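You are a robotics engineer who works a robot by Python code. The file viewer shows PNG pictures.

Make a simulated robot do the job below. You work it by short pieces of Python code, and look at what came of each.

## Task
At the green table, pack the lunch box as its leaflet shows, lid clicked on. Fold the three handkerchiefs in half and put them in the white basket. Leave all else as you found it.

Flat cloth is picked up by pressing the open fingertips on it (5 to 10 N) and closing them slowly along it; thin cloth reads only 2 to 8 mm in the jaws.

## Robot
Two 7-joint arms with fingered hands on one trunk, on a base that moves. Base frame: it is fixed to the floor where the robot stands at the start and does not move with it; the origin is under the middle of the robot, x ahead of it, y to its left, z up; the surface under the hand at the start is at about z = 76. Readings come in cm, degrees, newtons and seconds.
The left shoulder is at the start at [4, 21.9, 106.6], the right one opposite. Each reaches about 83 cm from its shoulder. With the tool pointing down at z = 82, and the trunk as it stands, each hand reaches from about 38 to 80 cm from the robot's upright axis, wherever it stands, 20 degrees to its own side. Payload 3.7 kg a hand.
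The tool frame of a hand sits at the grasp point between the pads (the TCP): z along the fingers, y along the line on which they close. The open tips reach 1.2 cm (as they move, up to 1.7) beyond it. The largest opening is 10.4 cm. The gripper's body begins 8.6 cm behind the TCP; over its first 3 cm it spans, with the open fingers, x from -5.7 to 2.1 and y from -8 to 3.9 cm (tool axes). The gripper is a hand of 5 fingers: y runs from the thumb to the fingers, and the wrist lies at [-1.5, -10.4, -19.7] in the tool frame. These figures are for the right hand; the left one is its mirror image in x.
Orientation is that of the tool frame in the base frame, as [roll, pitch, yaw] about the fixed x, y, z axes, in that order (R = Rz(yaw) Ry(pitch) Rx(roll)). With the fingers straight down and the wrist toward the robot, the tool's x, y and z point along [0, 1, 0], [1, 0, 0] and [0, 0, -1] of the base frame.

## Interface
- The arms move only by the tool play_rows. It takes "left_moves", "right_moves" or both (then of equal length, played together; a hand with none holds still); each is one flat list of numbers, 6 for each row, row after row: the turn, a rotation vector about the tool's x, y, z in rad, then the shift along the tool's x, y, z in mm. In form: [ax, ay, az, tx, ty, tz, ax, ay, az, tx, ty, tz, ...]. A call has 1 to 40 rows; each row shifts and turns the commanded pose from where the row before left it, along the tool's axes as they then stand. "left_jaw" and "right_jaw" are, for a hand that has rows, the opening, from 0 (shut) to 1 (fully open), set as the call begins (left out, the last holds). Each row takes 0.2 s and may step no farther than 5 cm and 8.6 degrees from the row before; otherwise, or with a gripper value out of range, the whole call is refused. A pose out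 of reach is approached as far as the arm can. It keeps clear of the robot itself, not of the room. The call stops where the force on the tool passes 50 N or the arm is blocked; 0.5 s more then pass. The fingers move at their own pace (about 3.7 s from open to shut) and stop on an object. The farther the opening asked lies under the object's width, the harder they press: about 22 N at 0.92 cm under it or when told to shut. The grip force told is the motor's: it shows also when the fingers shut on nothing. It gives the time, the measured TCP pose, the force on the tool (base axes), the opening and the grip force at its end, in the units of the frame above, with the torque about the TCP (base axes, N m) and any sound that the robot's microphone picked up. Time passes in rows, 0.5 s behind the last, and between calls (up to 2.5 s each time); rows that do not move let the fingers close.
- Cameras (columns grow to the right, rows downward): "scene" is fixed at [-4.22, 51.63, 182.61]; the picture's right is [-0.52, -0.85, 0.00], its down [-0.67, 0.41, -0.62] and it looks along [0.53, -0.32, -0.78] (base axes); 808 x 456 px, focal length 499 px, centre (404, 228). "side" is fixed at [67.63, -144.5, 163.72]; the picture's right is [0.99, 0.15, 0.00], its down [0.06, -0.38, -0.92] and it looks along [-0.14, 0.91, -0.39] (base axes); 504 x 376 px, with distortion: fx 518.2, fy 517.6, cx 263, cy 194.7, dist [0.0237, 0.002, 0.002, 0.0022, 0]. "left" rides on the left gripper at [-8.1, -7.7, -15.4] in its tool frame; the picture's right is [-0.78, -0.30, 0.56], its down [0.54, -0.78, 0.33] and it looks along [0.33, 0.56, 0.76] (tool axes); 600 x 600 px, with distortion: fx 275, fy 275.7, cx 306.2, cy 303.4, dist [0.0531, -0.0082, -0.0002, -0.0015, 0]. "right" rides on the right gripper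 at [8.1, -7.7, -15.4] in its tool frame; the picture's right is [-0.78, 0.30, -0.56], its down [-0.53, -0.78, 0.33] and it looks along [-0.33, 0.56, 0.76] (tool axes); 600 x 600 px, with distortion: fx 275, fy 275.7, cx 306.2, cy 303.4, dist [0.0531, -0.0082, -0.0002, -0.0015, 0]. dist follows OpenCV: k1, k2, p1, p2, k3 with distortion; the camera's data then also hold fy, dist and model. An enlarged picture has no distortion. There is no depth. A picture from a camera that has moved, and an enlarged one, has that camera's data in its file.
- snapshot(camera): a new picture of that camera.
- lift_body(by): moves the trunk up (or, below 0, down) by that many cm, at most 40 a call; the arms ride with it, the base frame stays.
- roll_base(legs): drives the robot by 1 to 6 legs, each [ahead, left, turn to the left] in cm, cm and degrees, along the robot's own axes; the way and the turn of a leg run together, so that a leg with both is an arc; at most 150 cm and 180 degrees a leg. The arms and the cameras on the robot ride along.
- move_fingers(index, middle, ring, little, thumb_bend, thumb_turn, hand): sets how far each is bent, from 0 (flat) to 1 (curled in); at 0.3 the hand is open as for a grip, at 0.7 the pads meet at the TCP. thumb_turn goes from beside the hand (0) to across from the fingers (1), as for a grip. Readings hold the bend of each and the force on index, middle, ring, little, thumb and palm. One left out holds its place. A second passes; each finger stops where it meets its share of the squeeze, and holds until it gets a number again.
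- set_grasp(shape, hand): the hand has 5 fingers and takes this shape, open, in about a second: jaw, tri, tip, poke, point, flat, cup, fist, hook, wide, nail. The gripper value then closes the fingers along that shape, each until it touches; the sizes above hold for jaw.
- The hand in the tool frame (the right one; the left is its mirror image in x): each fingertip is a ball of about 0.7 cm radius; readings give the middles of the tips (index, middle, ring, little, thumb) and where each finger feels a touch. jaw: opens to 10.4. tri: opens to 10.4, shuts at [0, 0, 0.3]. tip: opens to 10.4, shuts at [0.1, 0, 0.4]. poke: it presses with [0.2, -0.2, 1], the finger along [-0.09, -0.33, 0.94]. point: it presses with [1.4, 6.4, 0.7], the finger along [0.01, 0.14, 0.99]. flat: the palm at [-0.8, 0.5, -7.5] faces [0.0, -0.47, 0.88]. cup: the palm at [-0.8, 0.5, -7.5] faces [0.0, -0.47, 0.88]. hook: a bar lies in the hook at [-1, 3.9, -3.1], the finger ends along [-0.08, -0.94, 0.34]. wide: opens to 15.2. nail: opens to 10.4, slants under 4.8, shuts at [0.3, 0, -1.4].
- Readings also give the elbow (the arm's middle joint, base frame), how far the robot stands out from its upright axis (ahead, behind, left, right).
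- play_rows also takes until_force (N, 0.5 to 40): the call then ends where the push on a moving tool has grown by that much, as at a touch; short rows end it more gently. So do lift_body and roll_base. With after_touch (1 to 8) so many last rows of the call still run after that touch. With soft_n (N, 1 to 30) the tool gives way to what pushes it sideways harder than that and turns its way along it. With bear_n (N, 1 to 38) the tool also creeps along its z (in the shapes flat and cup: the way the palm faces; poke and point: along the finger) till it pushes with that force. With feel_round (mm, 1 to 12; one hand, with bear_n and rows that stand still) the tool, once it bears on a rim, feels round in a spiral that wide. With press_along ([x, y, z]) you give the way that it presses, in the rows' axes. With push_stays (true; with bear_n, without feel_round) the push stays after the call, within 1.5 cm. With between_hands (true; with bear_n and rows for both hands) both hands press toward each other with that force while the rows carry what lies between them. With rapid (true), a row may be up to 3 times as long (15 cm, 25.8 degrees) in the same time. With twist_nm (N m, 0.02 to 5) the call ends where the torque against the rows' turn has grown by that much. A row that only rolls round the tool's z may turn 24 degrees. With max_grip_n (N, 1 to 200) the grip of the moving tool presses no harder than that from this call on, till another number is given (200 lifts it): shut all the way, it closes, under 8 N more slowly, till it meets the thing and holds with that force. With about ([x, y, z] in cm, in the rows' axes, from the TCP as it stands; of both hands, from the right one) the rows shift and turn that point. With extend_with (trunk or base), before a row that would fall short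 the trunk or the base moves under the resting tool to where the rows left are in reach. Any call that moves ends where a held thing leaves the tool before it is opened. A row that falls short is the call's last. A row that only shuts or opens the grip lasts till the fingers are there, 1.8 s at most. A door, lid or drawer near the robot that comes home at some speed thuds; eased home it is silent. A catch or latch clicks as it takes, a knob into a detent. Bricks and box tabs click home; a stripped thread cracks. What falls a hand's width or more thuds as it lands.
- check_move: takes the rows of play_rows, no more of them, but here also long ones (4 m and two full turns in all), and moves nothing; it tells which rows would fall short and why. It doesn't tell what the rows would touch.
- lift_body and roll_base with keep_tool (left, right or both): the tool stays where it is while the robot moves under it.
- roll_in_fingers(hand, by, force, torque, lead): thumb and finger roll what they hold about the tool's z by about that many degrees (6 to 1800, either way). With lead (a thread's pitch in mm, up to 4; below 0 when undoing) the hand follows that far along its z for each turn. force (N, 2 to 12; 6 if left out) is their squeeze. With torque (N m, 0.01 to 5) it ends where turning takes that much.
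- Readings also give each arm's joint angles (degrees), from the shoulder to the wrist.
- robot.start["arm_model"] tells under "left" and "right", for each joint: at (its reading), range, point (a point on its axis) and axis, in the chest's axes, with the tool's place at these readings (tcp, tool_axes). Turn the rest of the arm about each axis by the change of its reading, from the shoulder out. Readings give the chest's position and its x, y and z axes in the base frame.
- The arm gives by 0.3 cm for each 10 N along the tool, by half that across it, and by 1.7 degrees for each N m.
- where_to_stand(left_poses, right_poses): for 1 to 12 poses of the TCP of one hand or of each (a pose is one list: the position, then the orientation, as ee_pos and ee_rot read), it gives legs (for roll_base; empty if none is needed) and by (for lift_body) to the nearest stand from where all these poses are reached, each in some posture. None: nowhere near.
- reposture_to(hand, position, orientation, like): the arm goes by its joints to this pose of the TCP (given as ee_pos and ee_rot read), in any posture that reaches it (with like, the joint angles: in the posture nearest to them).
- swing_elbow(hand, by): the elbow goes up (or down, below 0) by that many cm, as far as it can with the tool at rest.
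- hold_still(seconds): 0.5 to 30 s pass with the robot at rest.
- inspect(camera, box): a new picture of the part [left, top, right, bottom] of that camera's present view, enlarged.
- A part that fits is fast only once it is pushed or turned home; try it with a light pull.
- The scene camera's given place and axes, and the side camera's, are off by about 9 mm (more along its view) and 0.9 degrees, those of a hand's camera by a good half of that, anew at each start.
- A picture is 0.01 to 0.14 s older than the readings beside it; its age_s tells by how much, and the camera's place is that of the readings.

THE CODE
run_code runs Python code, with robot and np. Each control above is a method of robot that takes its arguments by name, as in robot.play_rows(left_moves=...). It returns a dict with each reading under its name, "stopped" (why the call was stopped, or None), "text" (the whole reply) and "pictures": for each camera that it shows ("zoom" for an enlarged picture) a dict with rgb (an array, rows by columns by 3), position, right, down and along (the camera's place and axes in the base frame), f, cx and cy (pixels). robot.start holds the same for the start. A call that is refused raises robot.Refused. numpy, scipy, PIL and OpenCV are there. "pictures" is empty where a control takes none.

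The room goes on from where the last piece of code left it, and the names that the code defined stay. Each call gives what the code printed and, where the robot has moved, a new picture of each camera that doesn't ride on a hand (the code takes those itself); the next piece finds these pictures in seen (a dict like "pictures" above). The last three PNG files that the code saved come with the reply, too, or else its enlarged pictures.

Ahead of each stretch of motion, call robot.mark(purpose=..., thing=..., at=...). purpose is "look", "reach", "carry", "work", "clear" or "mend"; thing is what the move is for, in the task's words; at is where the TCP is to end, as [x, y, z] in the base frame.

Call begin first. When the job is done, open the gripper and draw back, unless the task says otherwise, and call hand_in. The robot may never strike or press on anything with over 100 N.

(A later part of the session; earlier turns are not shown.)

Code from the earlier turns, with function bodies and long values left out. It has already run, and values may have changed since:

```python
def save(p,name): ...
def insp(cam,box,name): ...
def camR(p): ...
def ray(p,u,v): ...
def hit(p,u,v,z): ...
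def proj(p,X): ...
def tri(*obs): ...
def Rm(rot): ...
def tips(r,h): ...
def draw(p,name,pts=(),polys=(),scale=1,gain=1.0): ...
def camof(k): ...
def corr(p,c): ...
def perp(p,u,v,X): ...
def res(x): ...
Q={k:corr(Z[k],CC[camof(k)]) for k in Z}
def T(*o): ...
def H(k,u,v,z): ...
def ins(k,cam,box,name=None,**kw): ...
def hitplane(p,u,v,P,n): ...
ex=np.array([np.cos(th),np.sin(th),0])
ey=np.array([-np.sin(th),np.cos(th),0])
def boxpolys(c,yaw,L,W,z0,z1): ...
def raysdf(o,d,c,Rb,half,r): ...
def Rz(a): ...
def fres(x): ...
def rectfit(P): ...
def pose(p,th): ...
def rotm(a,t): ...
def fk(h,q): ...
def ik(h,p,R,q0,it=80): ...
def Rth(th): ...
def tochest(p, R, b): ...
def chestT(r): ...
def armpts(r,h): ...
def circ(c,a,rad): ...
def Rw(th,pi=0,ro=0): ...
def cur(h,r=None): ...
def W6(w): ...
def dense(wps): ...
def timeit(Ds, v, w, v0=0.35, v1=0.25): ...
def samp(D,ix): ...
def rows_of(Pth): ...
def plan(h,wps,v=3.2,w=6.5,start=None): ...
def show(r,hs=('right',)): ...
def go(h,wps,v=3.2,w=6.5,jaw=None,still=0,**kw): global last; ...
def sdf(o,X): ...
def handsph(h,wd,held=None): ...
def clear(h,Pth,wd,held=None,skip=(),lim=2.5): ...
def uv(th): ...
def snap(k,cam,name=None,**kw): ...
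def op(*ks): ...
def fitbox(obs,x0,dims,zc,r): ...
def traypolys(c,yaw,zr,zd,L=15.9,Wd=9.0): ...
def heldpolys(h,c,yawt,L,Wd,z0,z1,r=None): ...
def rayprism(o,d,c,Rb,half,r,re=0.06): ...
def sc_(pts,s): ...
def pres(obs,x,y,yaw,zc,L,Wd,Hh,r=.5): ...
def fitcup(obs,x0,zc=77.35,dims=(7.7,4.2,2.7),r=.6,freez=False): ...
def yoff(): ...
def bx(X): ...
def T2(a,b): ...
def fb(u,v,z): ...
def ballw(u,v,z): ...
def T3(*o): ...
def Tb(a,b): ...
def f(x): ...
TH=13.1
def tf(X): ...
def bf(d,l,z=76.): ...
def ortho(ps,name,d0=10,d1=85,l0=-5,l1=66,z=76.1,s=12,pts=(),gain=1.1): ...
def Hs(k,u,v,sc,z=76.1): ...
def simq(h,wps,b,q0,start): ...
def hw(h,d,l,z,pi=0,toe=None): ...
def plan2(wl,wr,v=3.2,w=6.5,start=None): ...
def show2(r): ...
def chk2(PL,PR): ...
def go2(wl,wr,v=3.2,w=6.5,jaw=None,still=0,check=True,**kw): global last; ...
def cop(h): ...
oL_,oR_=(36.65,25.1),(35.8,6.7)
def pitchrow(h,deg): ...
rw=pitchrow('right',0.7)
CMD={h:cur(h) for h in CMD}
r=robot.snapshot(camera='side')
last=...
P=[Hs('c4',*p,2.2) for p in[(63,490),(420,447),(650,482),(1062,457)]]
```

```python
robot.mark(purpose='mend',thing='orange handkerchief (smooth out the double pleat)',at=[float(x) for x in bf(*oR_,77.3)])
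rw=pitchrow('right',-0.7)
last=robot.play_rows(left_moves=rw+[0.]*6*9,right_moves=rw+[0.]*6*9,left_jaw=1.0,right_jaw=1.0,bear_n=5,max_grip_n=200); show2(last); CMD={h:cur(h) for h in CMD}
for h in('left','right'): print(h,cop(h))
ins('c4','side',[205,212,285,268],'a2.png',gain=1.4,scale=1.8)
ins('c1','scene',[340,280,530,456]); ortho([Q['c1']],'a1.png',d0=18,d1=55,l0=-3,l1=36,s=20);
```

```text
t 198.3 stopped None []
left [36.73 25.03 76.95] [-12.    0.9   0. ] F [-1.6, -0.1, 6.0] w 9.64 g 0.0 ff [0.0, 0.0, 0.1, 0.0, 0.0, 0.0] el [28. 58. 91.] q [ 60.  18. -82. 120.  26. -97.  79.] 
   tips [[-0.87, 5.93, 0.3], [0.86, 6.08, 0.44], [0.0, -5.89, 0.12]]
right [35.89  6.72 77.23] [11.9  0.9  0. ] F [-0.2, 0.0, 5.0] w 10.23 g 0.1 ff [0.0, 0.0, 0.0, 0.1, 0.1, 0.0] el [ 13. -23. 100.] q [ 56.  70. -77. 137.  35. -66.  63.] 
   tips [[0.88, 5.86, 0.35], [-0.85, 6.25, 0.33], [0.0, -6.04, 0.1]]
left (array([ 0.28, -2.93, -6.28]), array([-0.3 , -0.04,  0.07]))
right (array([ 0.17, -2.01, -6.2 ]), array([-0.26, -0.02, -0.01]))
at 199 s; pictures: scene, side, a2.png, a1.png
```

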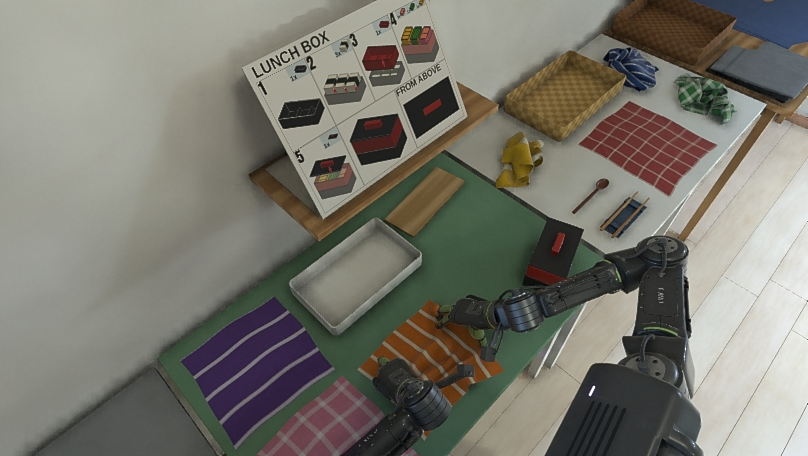

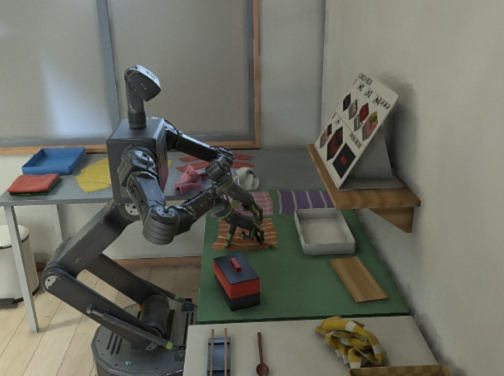

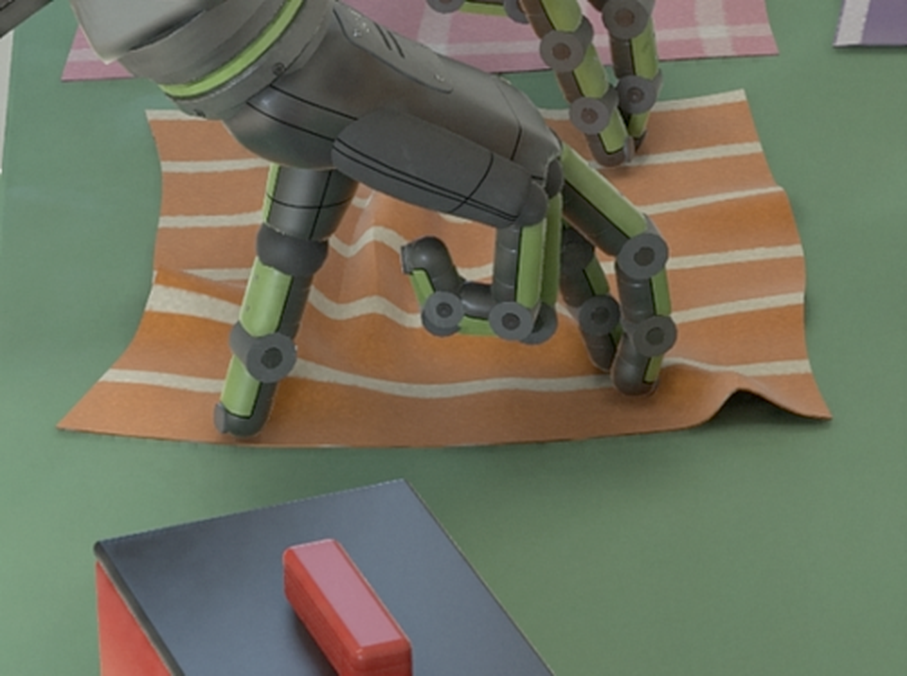

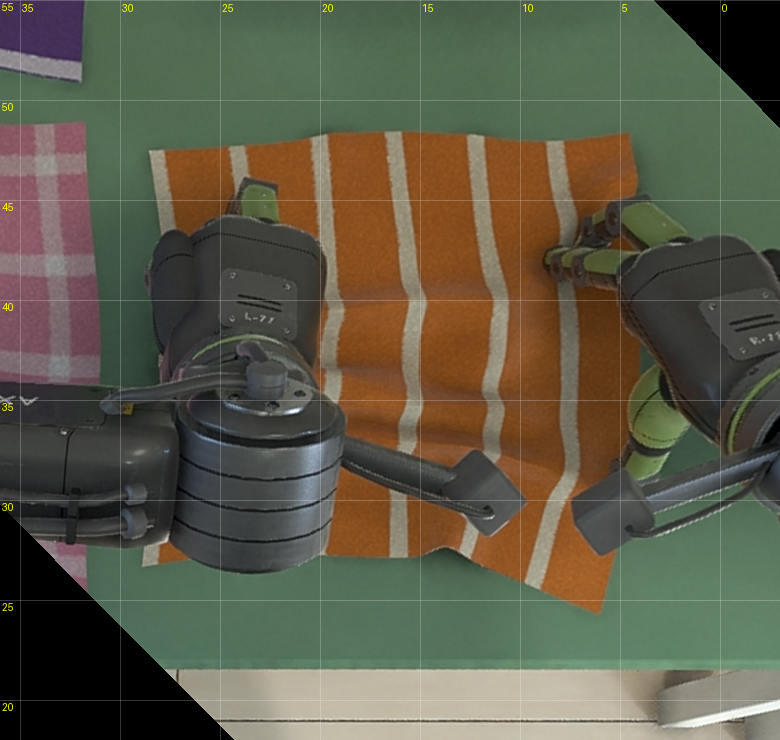

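```python
ins('hl','left',[200,100,600,600],'a1.png',gain=1.3,scale=1.5)
ins('hr','right',[0,0,330,330],'a3.png',gain=1.3,scale=1.5)
```

```text
at 201 s; pictures: a1.png, a3.png
```

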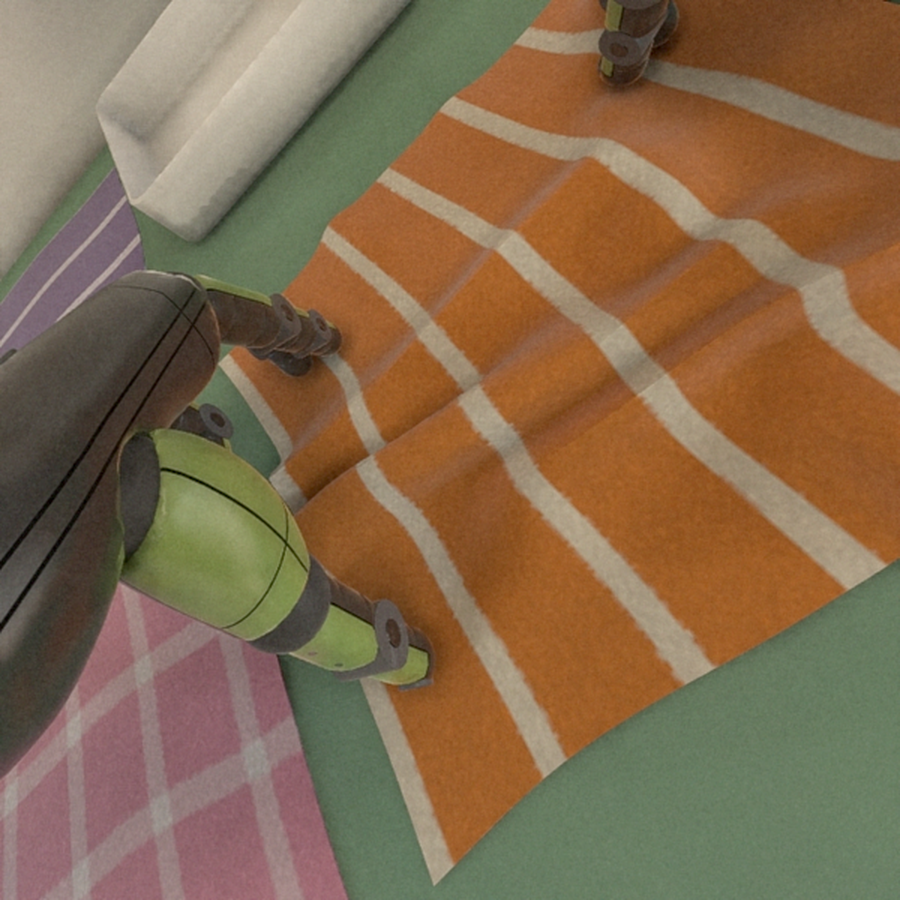

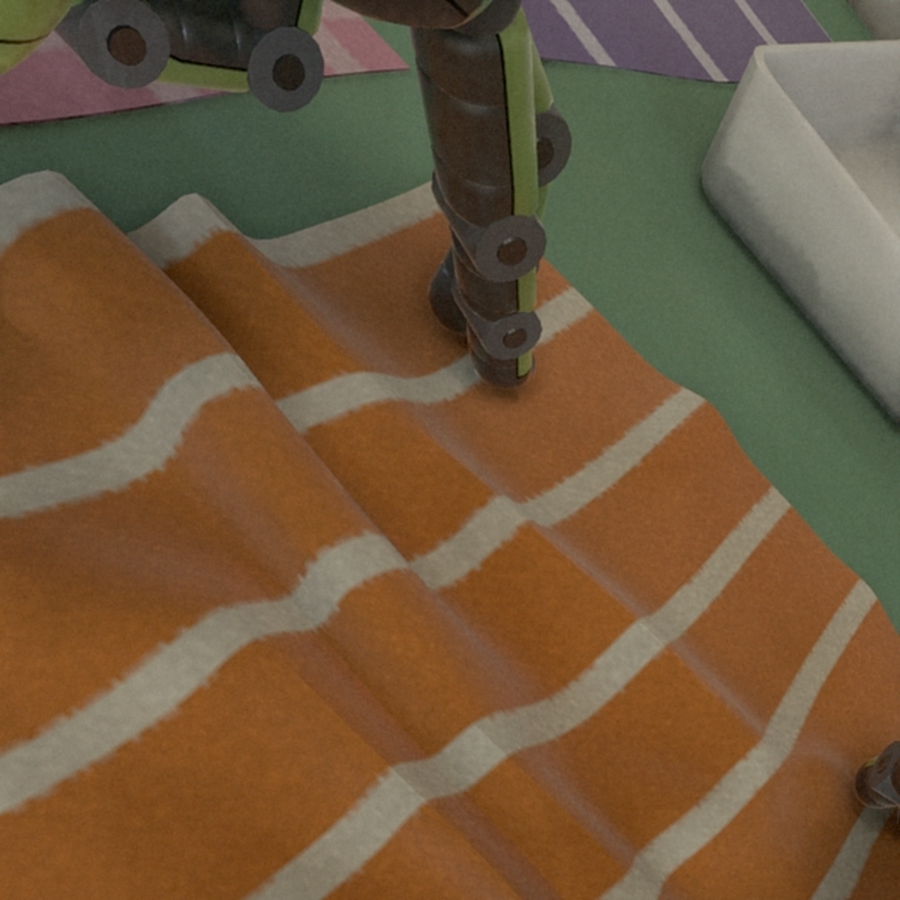

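```python
def rel(h,dd=0,dl=0,dz=0,dp=0):
    c=CMD[h].copy(); c[:3]+=dd*ex+dl*ey+[0,0,dz]; c[4]+=dp; return list(c)
go2([rel('left',0,0,.3,-3.5),rel('left',5.0,0,.3,-3.5)],[rel('right',0,0,.3,-3.5),rel('right',3.0,0,.3,-3.5)],v=0.8,w=3,bear_n=4,check=False)
ins('c4','side',[205,212,295,268],'a2.png',gain=1.4,scale=1.8)
ins('c1','scene',[340,270,530,456]); ortho([Q['c1']],'a1.png',d0=20,d1=57,l0=-3,l1=36,s=20);
ins('hr','right',[0,0,400,600],'a3.png',gain=1.3,scale=1.3)
```

```text
t 204.1 stopped None []
left [41.71 25.08 77.29] [-11.89  -3.     0.2 ] F [-1.7, 0.2, 4.5] w 10.26 g 0.1 ff [0.0, 0.1, 0.0, 0.0, 0.0, 0.0] el [29. 57. 93.] q [ 62.  17. -77. 109.  33. -91.  71.] 
   tips [[-0.87, 5.93, 0.3], [0.94, 6.27, 0.28], [0.01, -6.01, 0.13]]
right [38.82  6.65 77.69] [11.89 -3.2  -0.2 ] F [-1.0, -1.0, 2.3] w 9.86 g 0.0 ff [0.0, 0.0, 0.0, 0.1, 0.0, 0.0] el [ 15. -22. 100.] q [ 60.  65. -75. 129.  45. -68.  57.] 
   tips [[0.88, 5.86, 0.35], [-0.96, 6.3, 0.28], [0.0, -6.04, 0.1]]
at 204 s; pictures: scene, side, a2.png, a1.png, a3.png
```

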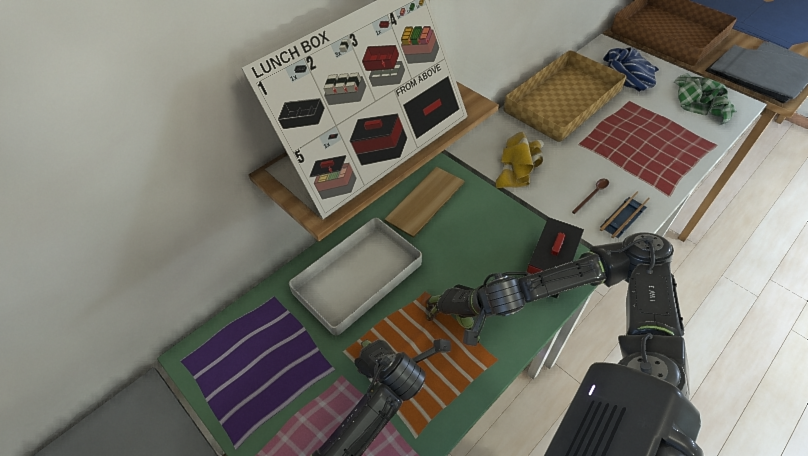

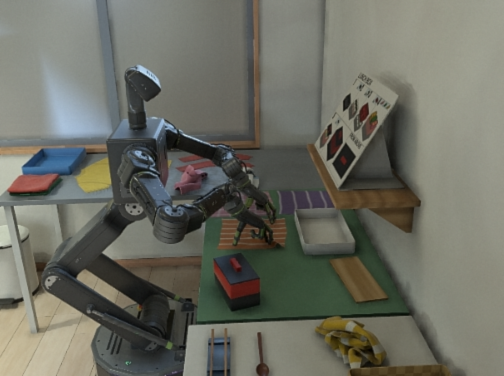

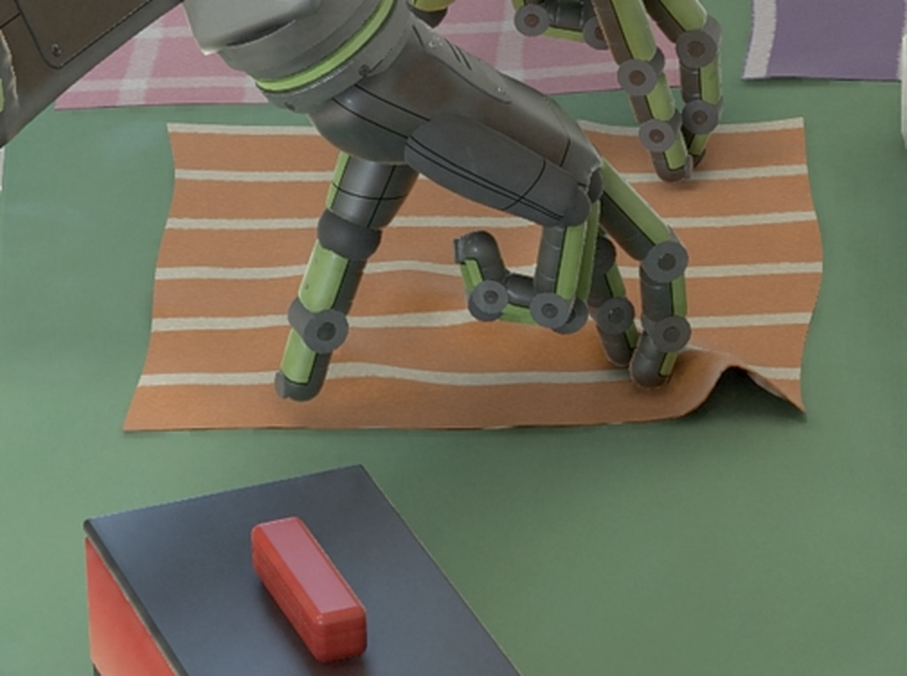

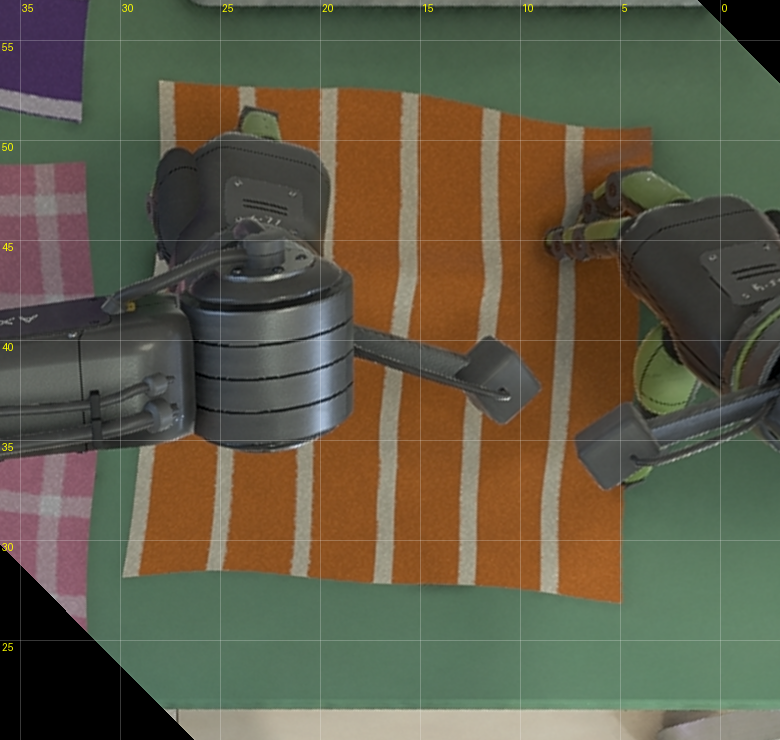

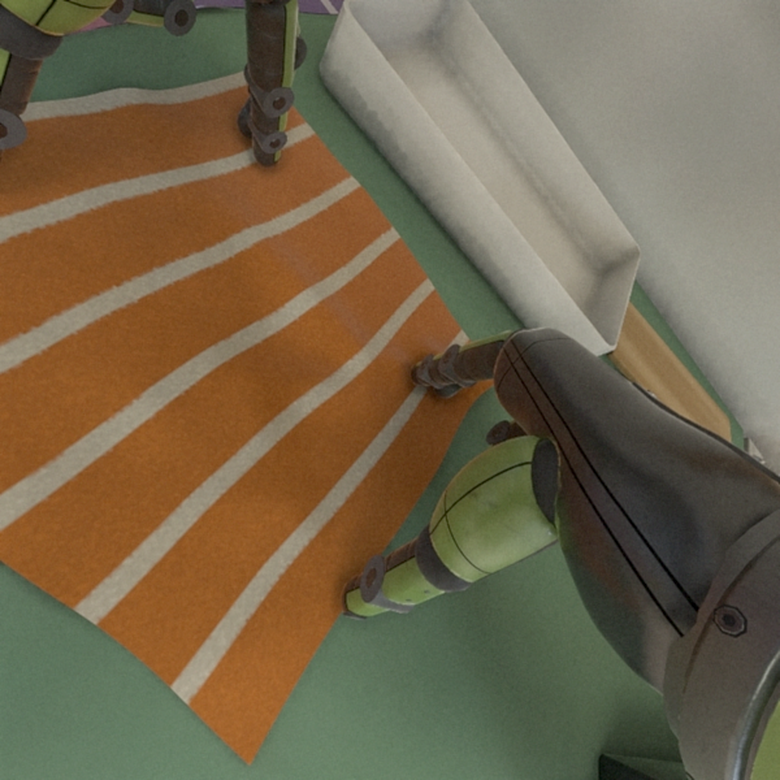

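```python
TOE=5; ROLL=5
def hw(h,d,l,z,pi=0,toe=None,ro=None):
    toe=TOE if toe is None else toe; ro=ROLL if ro is None else ro; s=1 if h=='right' else -1
    return [*bf(d,l,z),TH+s*toe,pi,s*ro]
oL_,oR_=(40.6,25.3),(39.5,7.1)
robot.mark(purpose='reach',thing='orange handkerchief (midline)',at=[float(x) for x in bf(*oR_,77.3)])
go2([rel('left',0,0,1.0)],[rel('right',0,0,1.0)],v=1.0,check=False)
go2([hw('left',*oL_,78.2)],[hw('right',*oR_,78.5)],v=1.0,w=2.5,jaw=0.64,still=2)
go2([hw('left',*oL_,77.5)],[hw('right',*oR_,77.8)],v=1.0,still=5,bear_n=5)
for h in('left','right'): print(h,cop(h),[tf(x) for x in tips(last,h)[[0,1,4]]])
ins('c4','side',[212,218,295,268],'a2.png',gain=1.4,scale=1.8)
ins('c1','scene',[340,270,530,456]); ortho([Q['c1']],'a1.png',d0=20,d1=57,l0=-3,l1=36,s=20);
```

```text
t 205.2 stopped None []
left [41.82 25.12 78.04] [-11.89  -3.5    0.2 ] F [0.1, 0.5, 0.0] w 10.26 g 0.0 ff [0.0, 0.0, 0.1, 0.0, 0.0, 0.0] el [29. 57. 93.] q [ 63.  16. -76. 109.  34. -92.  70.] 
   tips [[-0.87, 5.93, 0.3], [0.74, 5.93, 0.41], [0.01, -6.01, 0.13]]
right [38.99  6.71 78.55] [11.89 -3.5  -0.1 ] F [0.0, 0.1, 0.1] w 9.83 g 0.0 ff [0.0, 0.0, 0.0, 0.0, 0.0, 0.0] el [ 15. -22. 100.] q [ 61.  65. -74. 130.  47. -70.  56.] 
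   tips [[0.88, 5.86, 0.35], [-0.82, 5.89, 0.4], [0.0, -6.04, 0.1]]
t 206.9 stopped None []
left [40.67 25.32 77.93] [-5.35 -0.6  -5.2 ] F [0.3, 0.3, 0.0] w 6.7 g 0.1 ff [0.1, 0.0, 0.1, 0.0, 0.1, 0.0] el [28. 58. 91.] q [ 59.  18. -76. 114.  28. -94.  79.] 
   tips [[-0.88, 3.93, 0.41], [0.91, 3.95, 0.33], [0.0, -4.11, 0.27]]
right [39.65  7.13 78.36] [ 5.13 -0.3   5.  ] F [0.2, 0.0, -0.2] w 6.67 g 0.1 ff [0.0, 0.1, 0.0, 0.0, 0.0, 0.0] el [ 14. -22.  99.] q [ 58.  66. -73. 130.  42. -67.  66.] 
   tips [[0.91, 4.0, 0.45], [-0.91, 4.02, 0.44], [0.0, -4.21, 0.29]]
t 208.8 stopped None []
left [40.7  25.17 77.13] [-5.29  0.1  -5.2 ] F [0.6, 0.7, 5.8] w 6.73 g 0.1 ff [0.0, 3.3, 0.1, 0.0, 0.0, 0.1] el [28. 58. 91.] q [ 58.  18. -76. 114.  26. -92.  79.] 
   tips [[-0.88, 3.93, 0.41], [0.91, 3.95, 0.33], [0.0, -4.11, 0.27]]
right [39.7   7.2  77.48] [5.07 0.3  5.  ] F [-1.3, -1.3, 6.4] w 6.63 g 0.0 ff [0.1, 0.2, 0.1, 0.1, 0.0, 0.0] el [ 14. -22.  99.] q [ 56.  66. -73. 130.  39. -66.  67.] 
   tips [[0.91, 4.0, 0.45], [-0.9, 3.9, 0.44], [0.0, -4.21, 0.29]]
left (array([ 0.1,  0.5, -5.3]), array([-0.13, -0.02,  0.06])) [array([44.53, 23.9 , 76.81]), array([44.72, 25.68, 76.73]), array([36.61, 25.52, 76.85])]
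right (array([-0.33, -0.6 , -5.3 ]), array([-0.2 , -0.04,  0.  ])) [array([43.6 ,  8.5 , 77.13]), array([43.66,  6.69, 76.98]), array([35.5 ,  6.85, 77.17])]
at 209 s; pictures: scene, side, a2.png, a1.png
```

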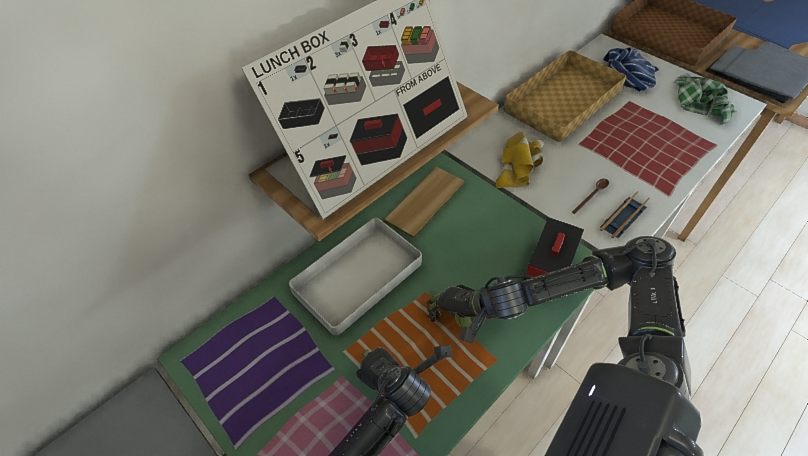

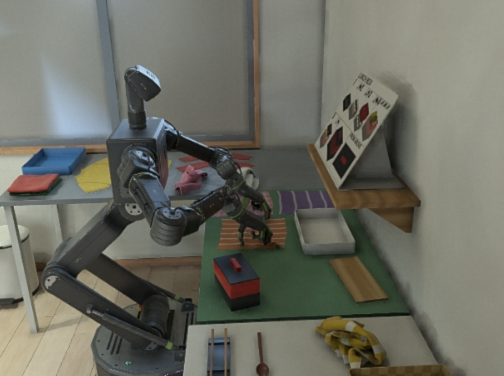

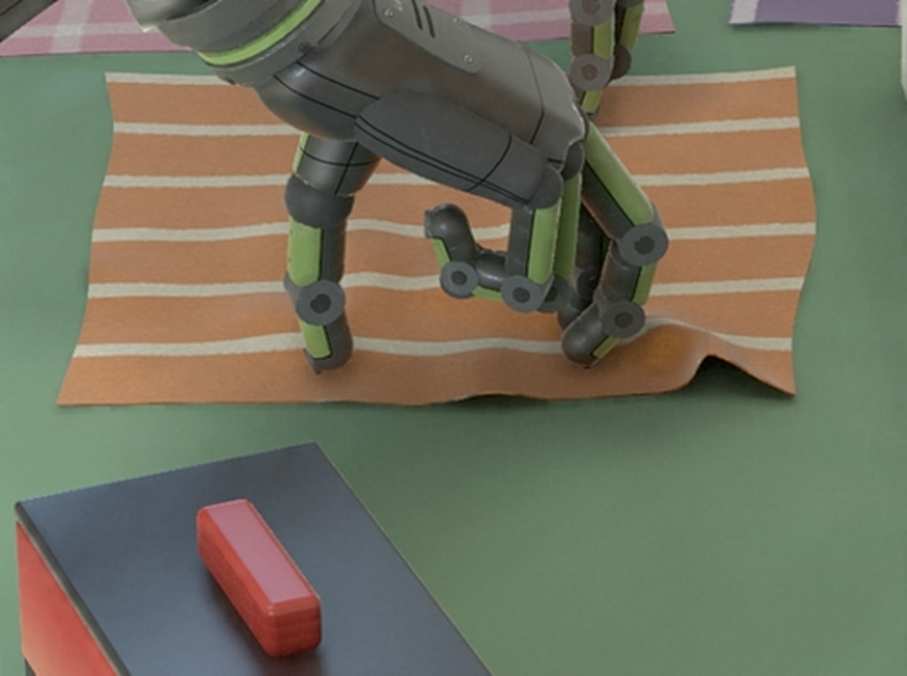

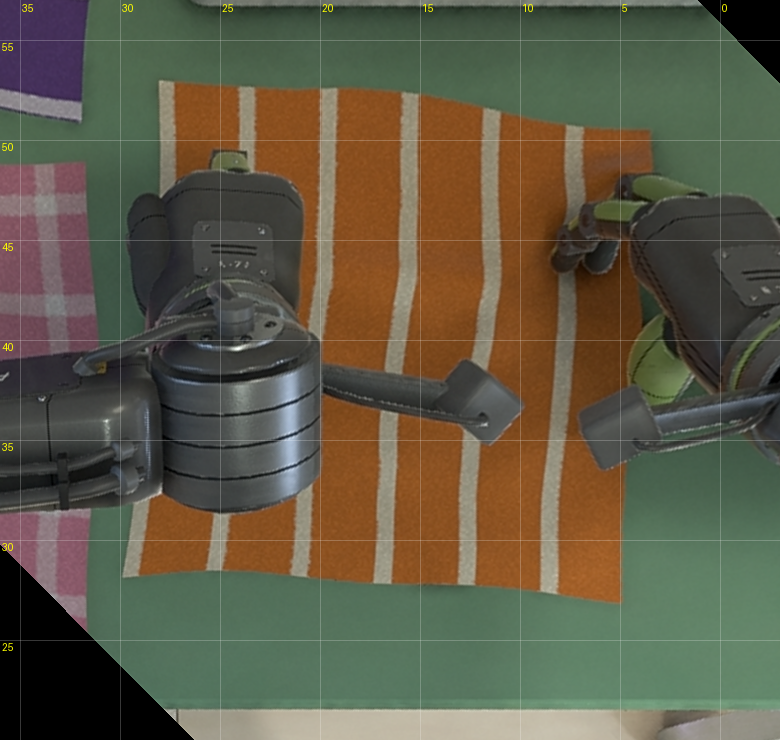

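```python
robot.mark(purpose='work',thing='orange handkerchief',at=bf(39.7,7.2,77.3).tolist())
go2([],[],jaw=0,still=14,bear_n=6)
for h in('left','right'): print(h,cop(h))
ins('o_s','side',[205,212,295,268],'a.png')
ins('o_c','scene',[340,270,530,456],'b.png')
snap('o_r','right','c.png')
```

```text
t 216.0 stopped None []
left [40.7  25.24 76.86] [-5.41 -0.1  -5.2 ] F [1.2, -0.4, 6.5] w 0.4 g 21.4 ff [0.1, 3.0, 0.1, 0.0, 0.0, 0.0] el [28. 58. 91.] q [ 58.  18. -76. 113.  26. -92.  79.] 
   tips [[-0.72, -0.36, 0.24], [0.88, 2.47, 0.03], [0.38, 1.2, -0.2]]
right [39.73  7.31 77.25] [5.37 0.3  5.1 ] F [1.7, 2.6, 6.2] w 0.0 g 21.7 ff [0.1, 0.0, 0.0, 0.1, 0.0, 0.1] el [ 14. -22.  99.] q [ 56.  65. -73. 130.  39. -65.  66.] 
   tips [[0.98, -0.4, 0.24], [-0.86, 2.32, 0.14], [-0.32, 1.42, -0.31]]
left (array([-1.  ,  1.06, -6.2 ]), array([-0.04,  0.  ,  0.07]))
right (array([ 2.51,  2.54, -5.9 ]), array([-0.14, -0.02, -0.1 ]))
at 216 s; pictures: scene, side, a.png, b.png, c.png
```

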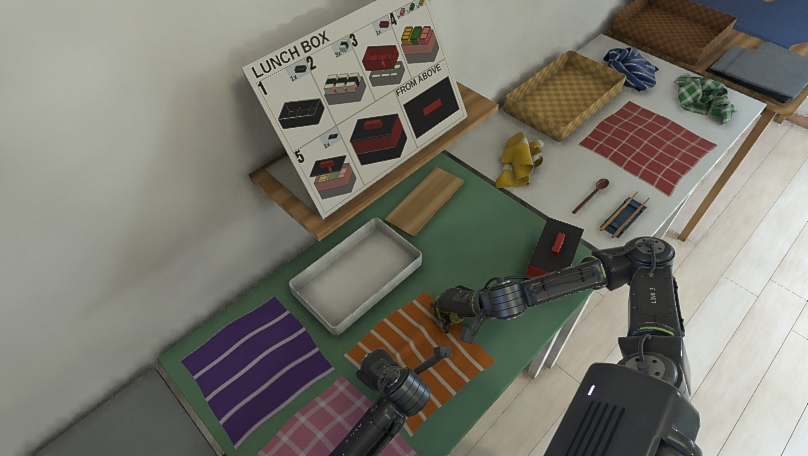

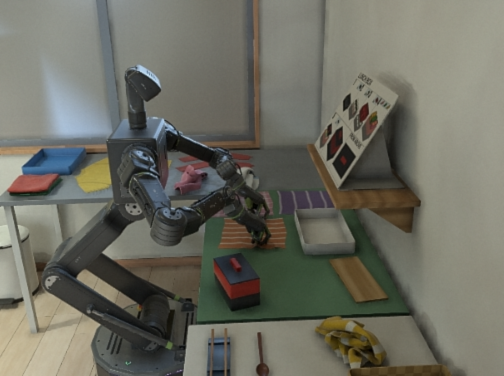

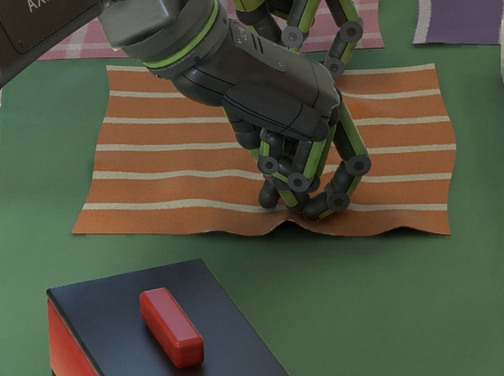

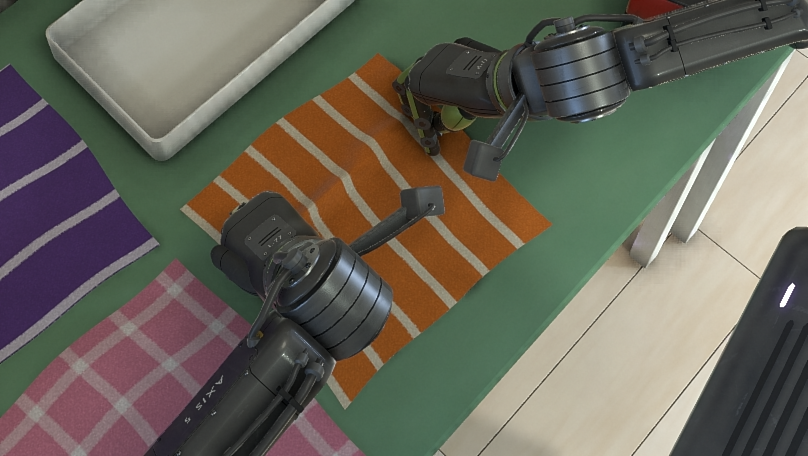

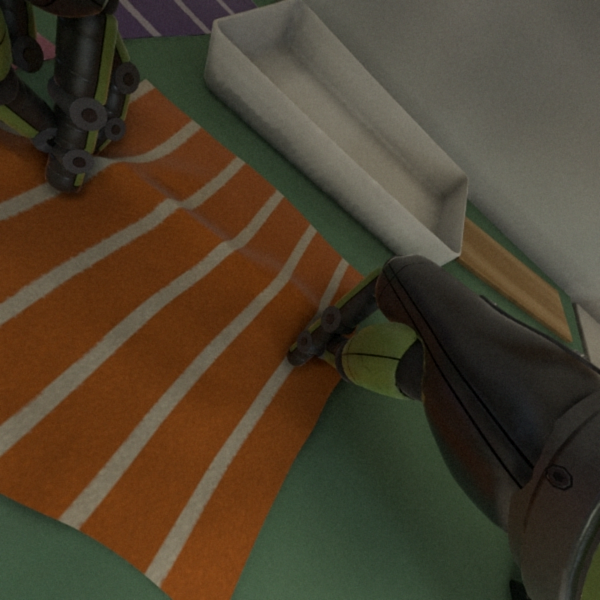

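```python
ins('z1','side',[240,230,276,257],'a.png',gain=1.4)
ins('z2','right',[0,100,160,260],'b.png',gain=1.6)
snap('z3','left','c.png',gain=1.4)
```

```text
at 216 s; pictures: a.png, b.png, c.png
```

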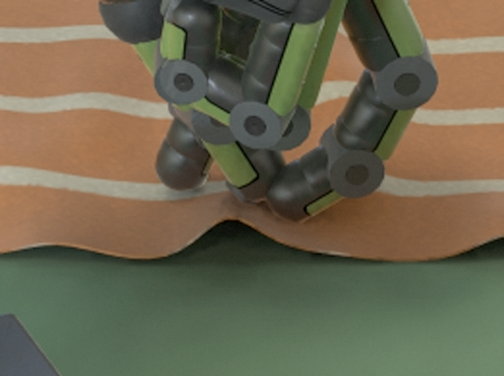

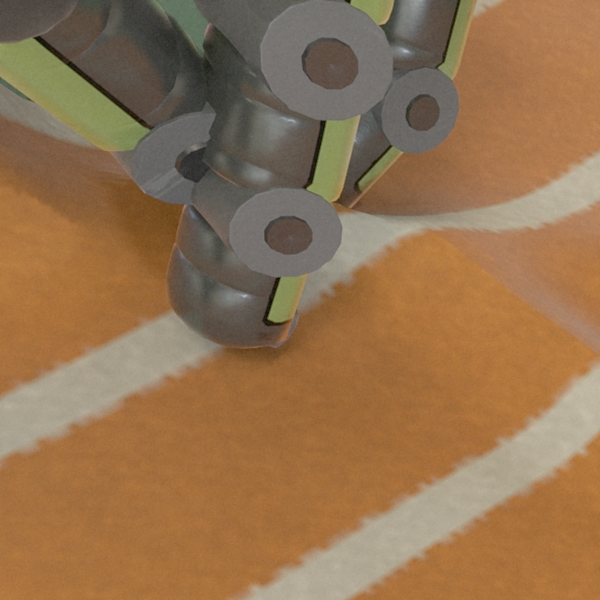

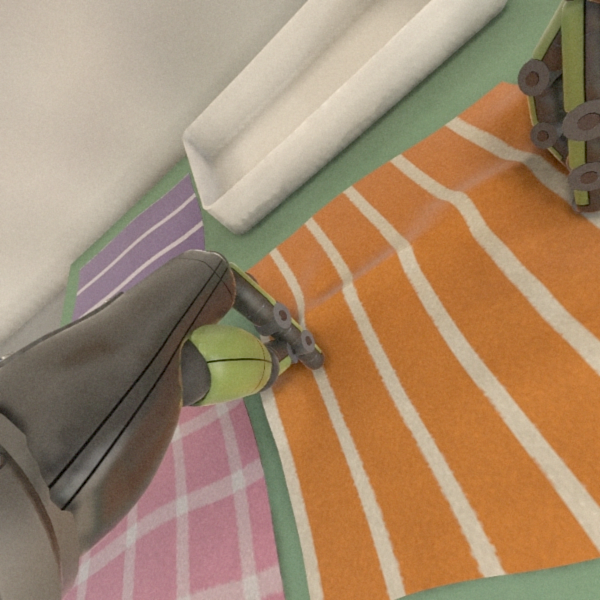

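```python
robot.mark(purpose='carry',thing='orange handkerchief',at=bf(39.7,7.3,80.3).tolist())
go2([rel('left',dz=3.3,dl=-.1)],[rel('right',dz=3.0,dl=.1)],v=1.0)
ins('o_s','side',[205,212,295,268],'a.png',gain=1.3)
ins('o_c','scene',[340,270,530,456],'b.png')
snap('o_r','right','c.png',gain=1.3)
```

```text
t 217.1 stopped stopped in row 4 (right hand): the held thing left the tool; the commanded pose is now the measured one []
left [40.65 25.18 78.86] [-5.35 -0.6  -5.2 ] F [0.3, 0.3, 0.0] w 0.34 g 22.0 ff [0.1, 0.0, 0.1, 0.0, 0.0, 0.0] el [28. 58. 91.] q [ 59.  18. -74. 114.  29. -95.  79.] 
   tips [[-0.72, -0.36, 0.24], [0.94, 2.44, 0.25], [0.44, 1.32, -0.3]]
right [39.63  7.27 78.92] [ 5.23 -0.3   5.  ] F [0.2, -0.2, 0.0] w 0.0 g 21.8 ff [0.1, 0.0, 0.0, 0.1, 0.0, 0.0] el [ 14. -22.  99.] q [ 58.  66. -72. 131.  43. -68.  66.] 
   tips [[0.9, -0.29, 0.29], [-1.0, 2.23, 0.21], [-0.32, 1.42, -0.31]]
at 217 s; pictures: scene, side, a.png, b.png, c.png
```

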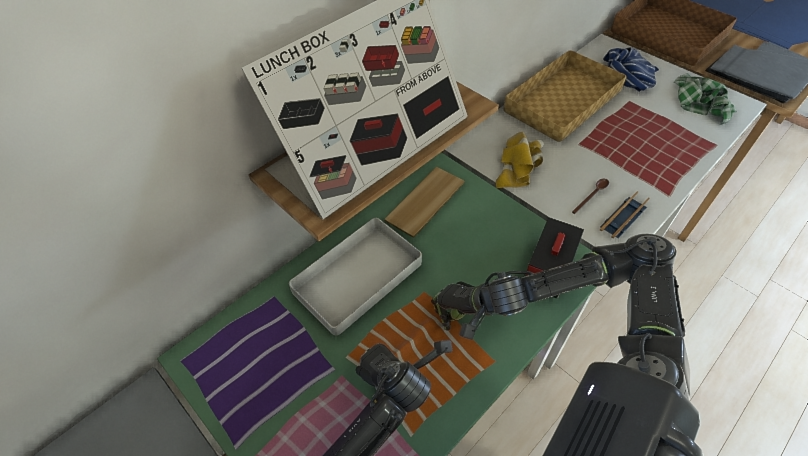

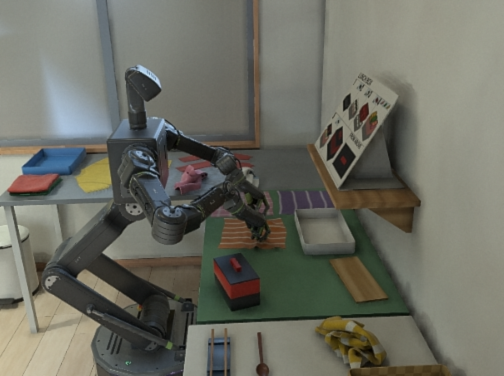

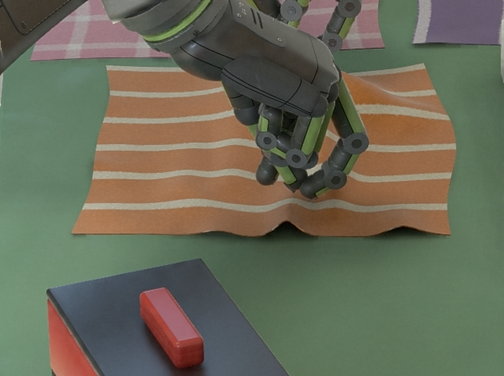

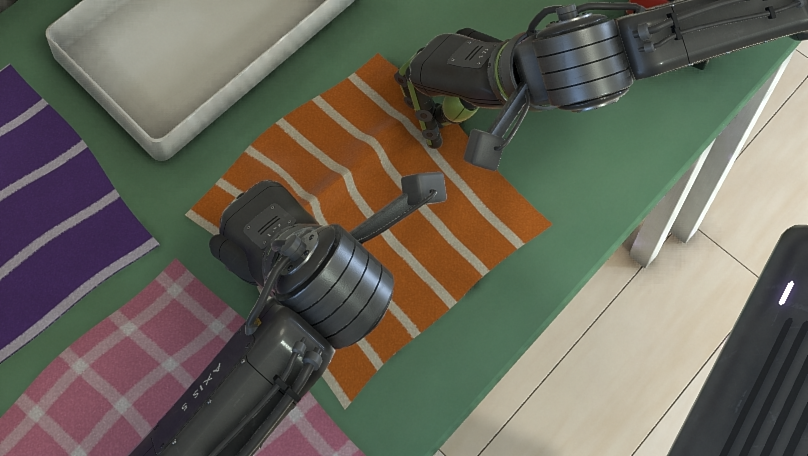

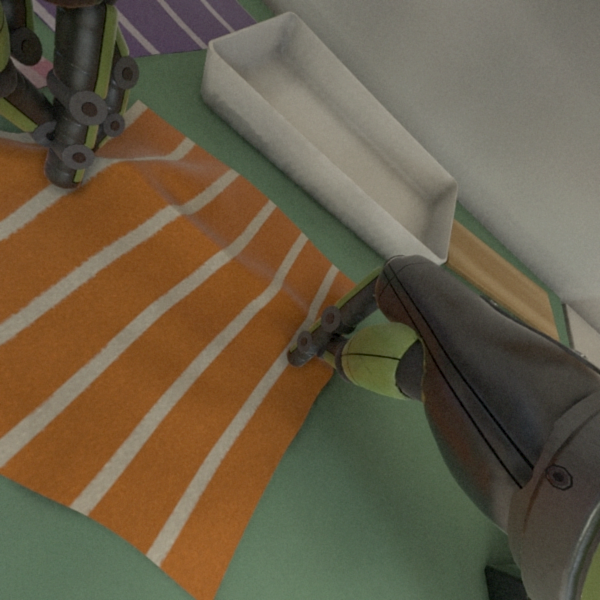

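```python
robot.mark(purpose='mend',thing='orange handkerchief',at=bf(39.3,6.3,79.2).tolist())
go2([],[],jaw=0.64,still=5)
go2([hw('left',40.2,26.2,79.3,1.0,5,1)],[hw('right',39.2,6.3,79.5,1.2,5,1)],v=.5,still=3)
ins('o_s','side',[205,212,295,268],'a.png',gain=1.3)
ins('o_c','scene',[340,270,530,456])
snap('o_r','right','c.png',gain=1.3); snap('o_l','left')
ortho([Q['o_c']],'b.png',20,60,-2,38,76.2,20)
```

```text
t 219.0 stopped None []
left [40.67 25.2  78.85] [-5.35 -0.6  -5.2 ] F [0.4, 0.3, 0.1] w 6.85 g 0.1 ff [0.0, 0.0, 0.1, 0.1, 0.1, 0.1] el [28. 58. 91.] q [ 59.  18. -74. 114.  29. -95.  79.] 
   tips [[-0.8, 3.97, 0.35], [0.86, 3.96, 0.35], [-0.03, -4.12, 0.27]]
right [39.65  7.28 78.88] [ 5.23 -0.3   5.  ] F [0.1, -0.3, 0.0] w 6.79 g 0.1 ff [0.0, 0.0, 0.1, 0.1, 0.0, 0.0] el [ 14. -22.  99.] q [ 58.  66. -72. 131.  42. -68.  66.] 
   tips [[0.93, 4.05, 0.33], [-0.79, 4.11, 0.43], [0.01, -4.1, 0.38]]
t 220.7 stopped None []
left [40.18 26.22 79.29] [-4.88  1.1  -1.1 ] F [0.3, 0.5, 0.0] w 6.85 g 0.1 ff [0.1, 0.0, 0.0, 0.0, 0.0, 0.0] el [29. 58. 92.] q [  60.   17.  -76.  116.   27. -100.   79.] 
   tips [[-0.8, 3.97, 0.35], [0.86, 3.96, 0.35], [-0.03, -4.12, 0.27]]
right [39.22  6.24 79.54] [5.07 1.4  1.2 ] F [0.1, -0.1, 0.3] w 6.79 g 0.1 ff [0.1, 0.0, 0.1, 0.0, 0.0, 0.1] el [ 14. -22. 100.] q [ 58.  67. -72. 133.  40. -71.  66.] 
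   tips [[0.93, 4.05, 0.33], [-0.79, 4.11, 0.43], [0.01, -4.1, 0.38]]
at 221 s; pictures: scene, side, a.png, c.png, b.png
```

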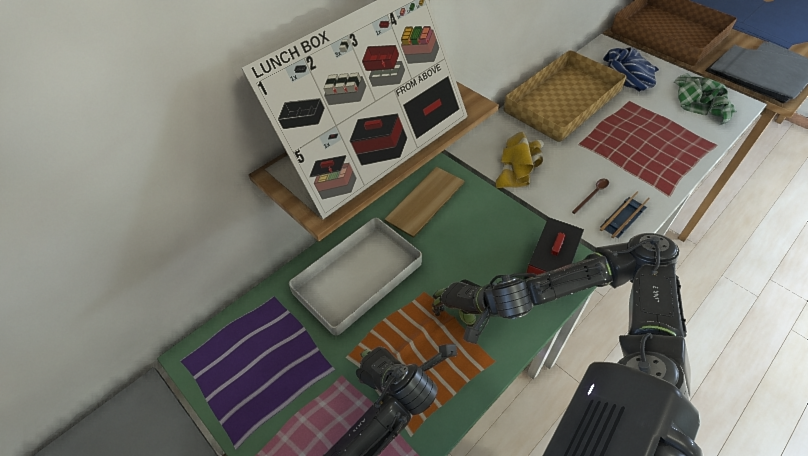

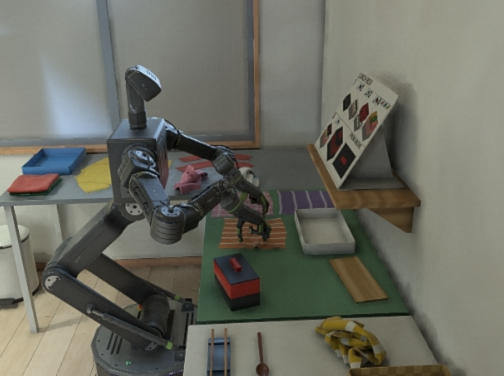

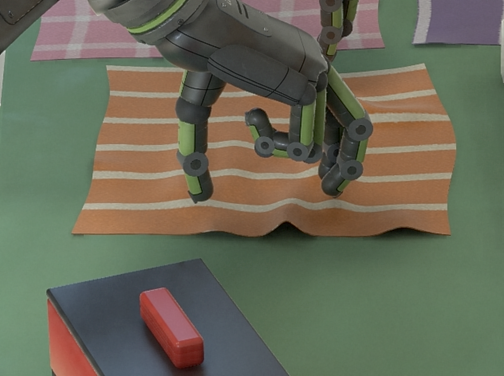

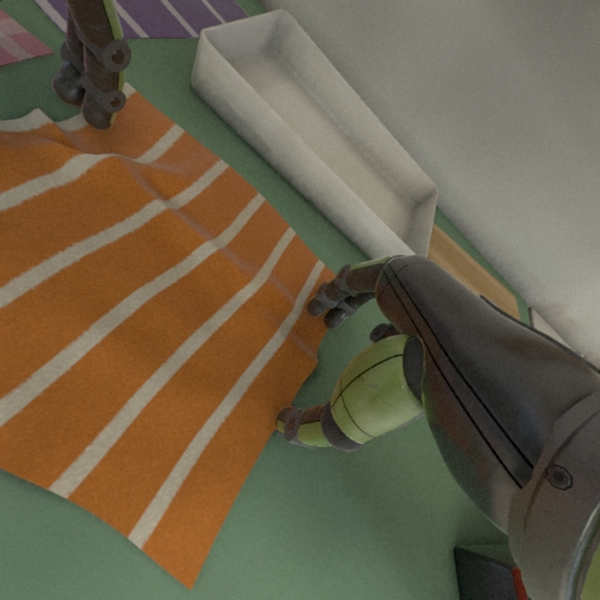

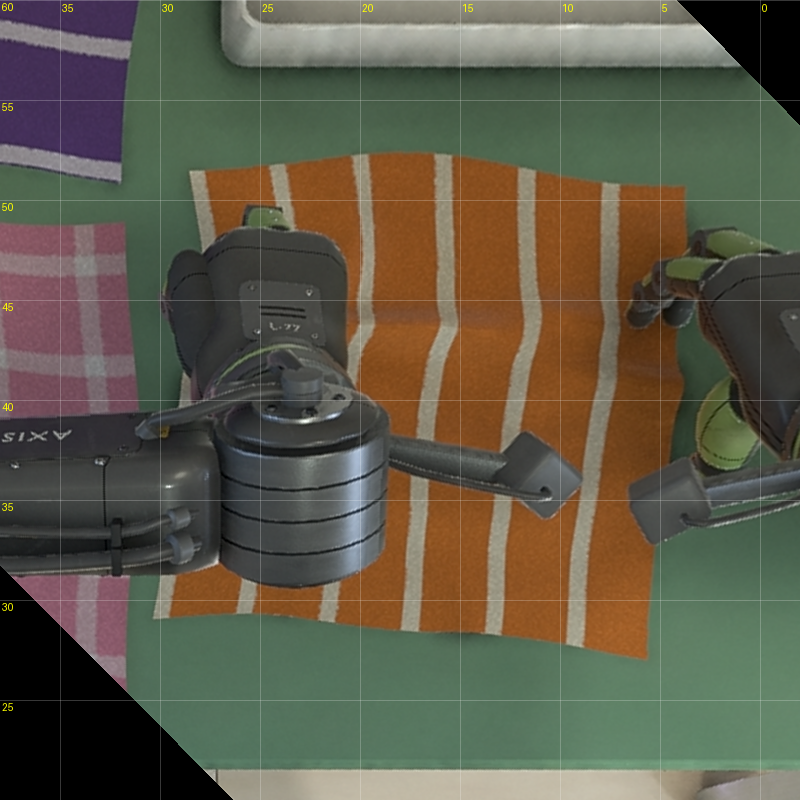

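```python
ortho([Q['o_r']],'a.png',20,60,-2,38,76.2,20,gain=1.4)
ortho([Q['o_l']],'b.png',20,60,-2,38,76.2,20,gain=1.2)
ins('z2','right',[0,40,220,260],'c.png',gain=1.6)
for h in('left','right'): print(tips(last,h))
```

```text
[[37.24 34.41 79.03]
 [36.99 36.05 79.  ]
 [32.07 37.04 84.86]
 [31.77 38.17 85.34]
 [29.12 34.02 78.94]]
[[40.34 17.12 79.33]
 [40.94 15.51 79.19]
 [36.78 12.2  85.1 ]
 [37.02 10.99 85.62]
 [32.89 13.71 79.06]]
at 221 s; pictures: a.png, b.png, c.png
```

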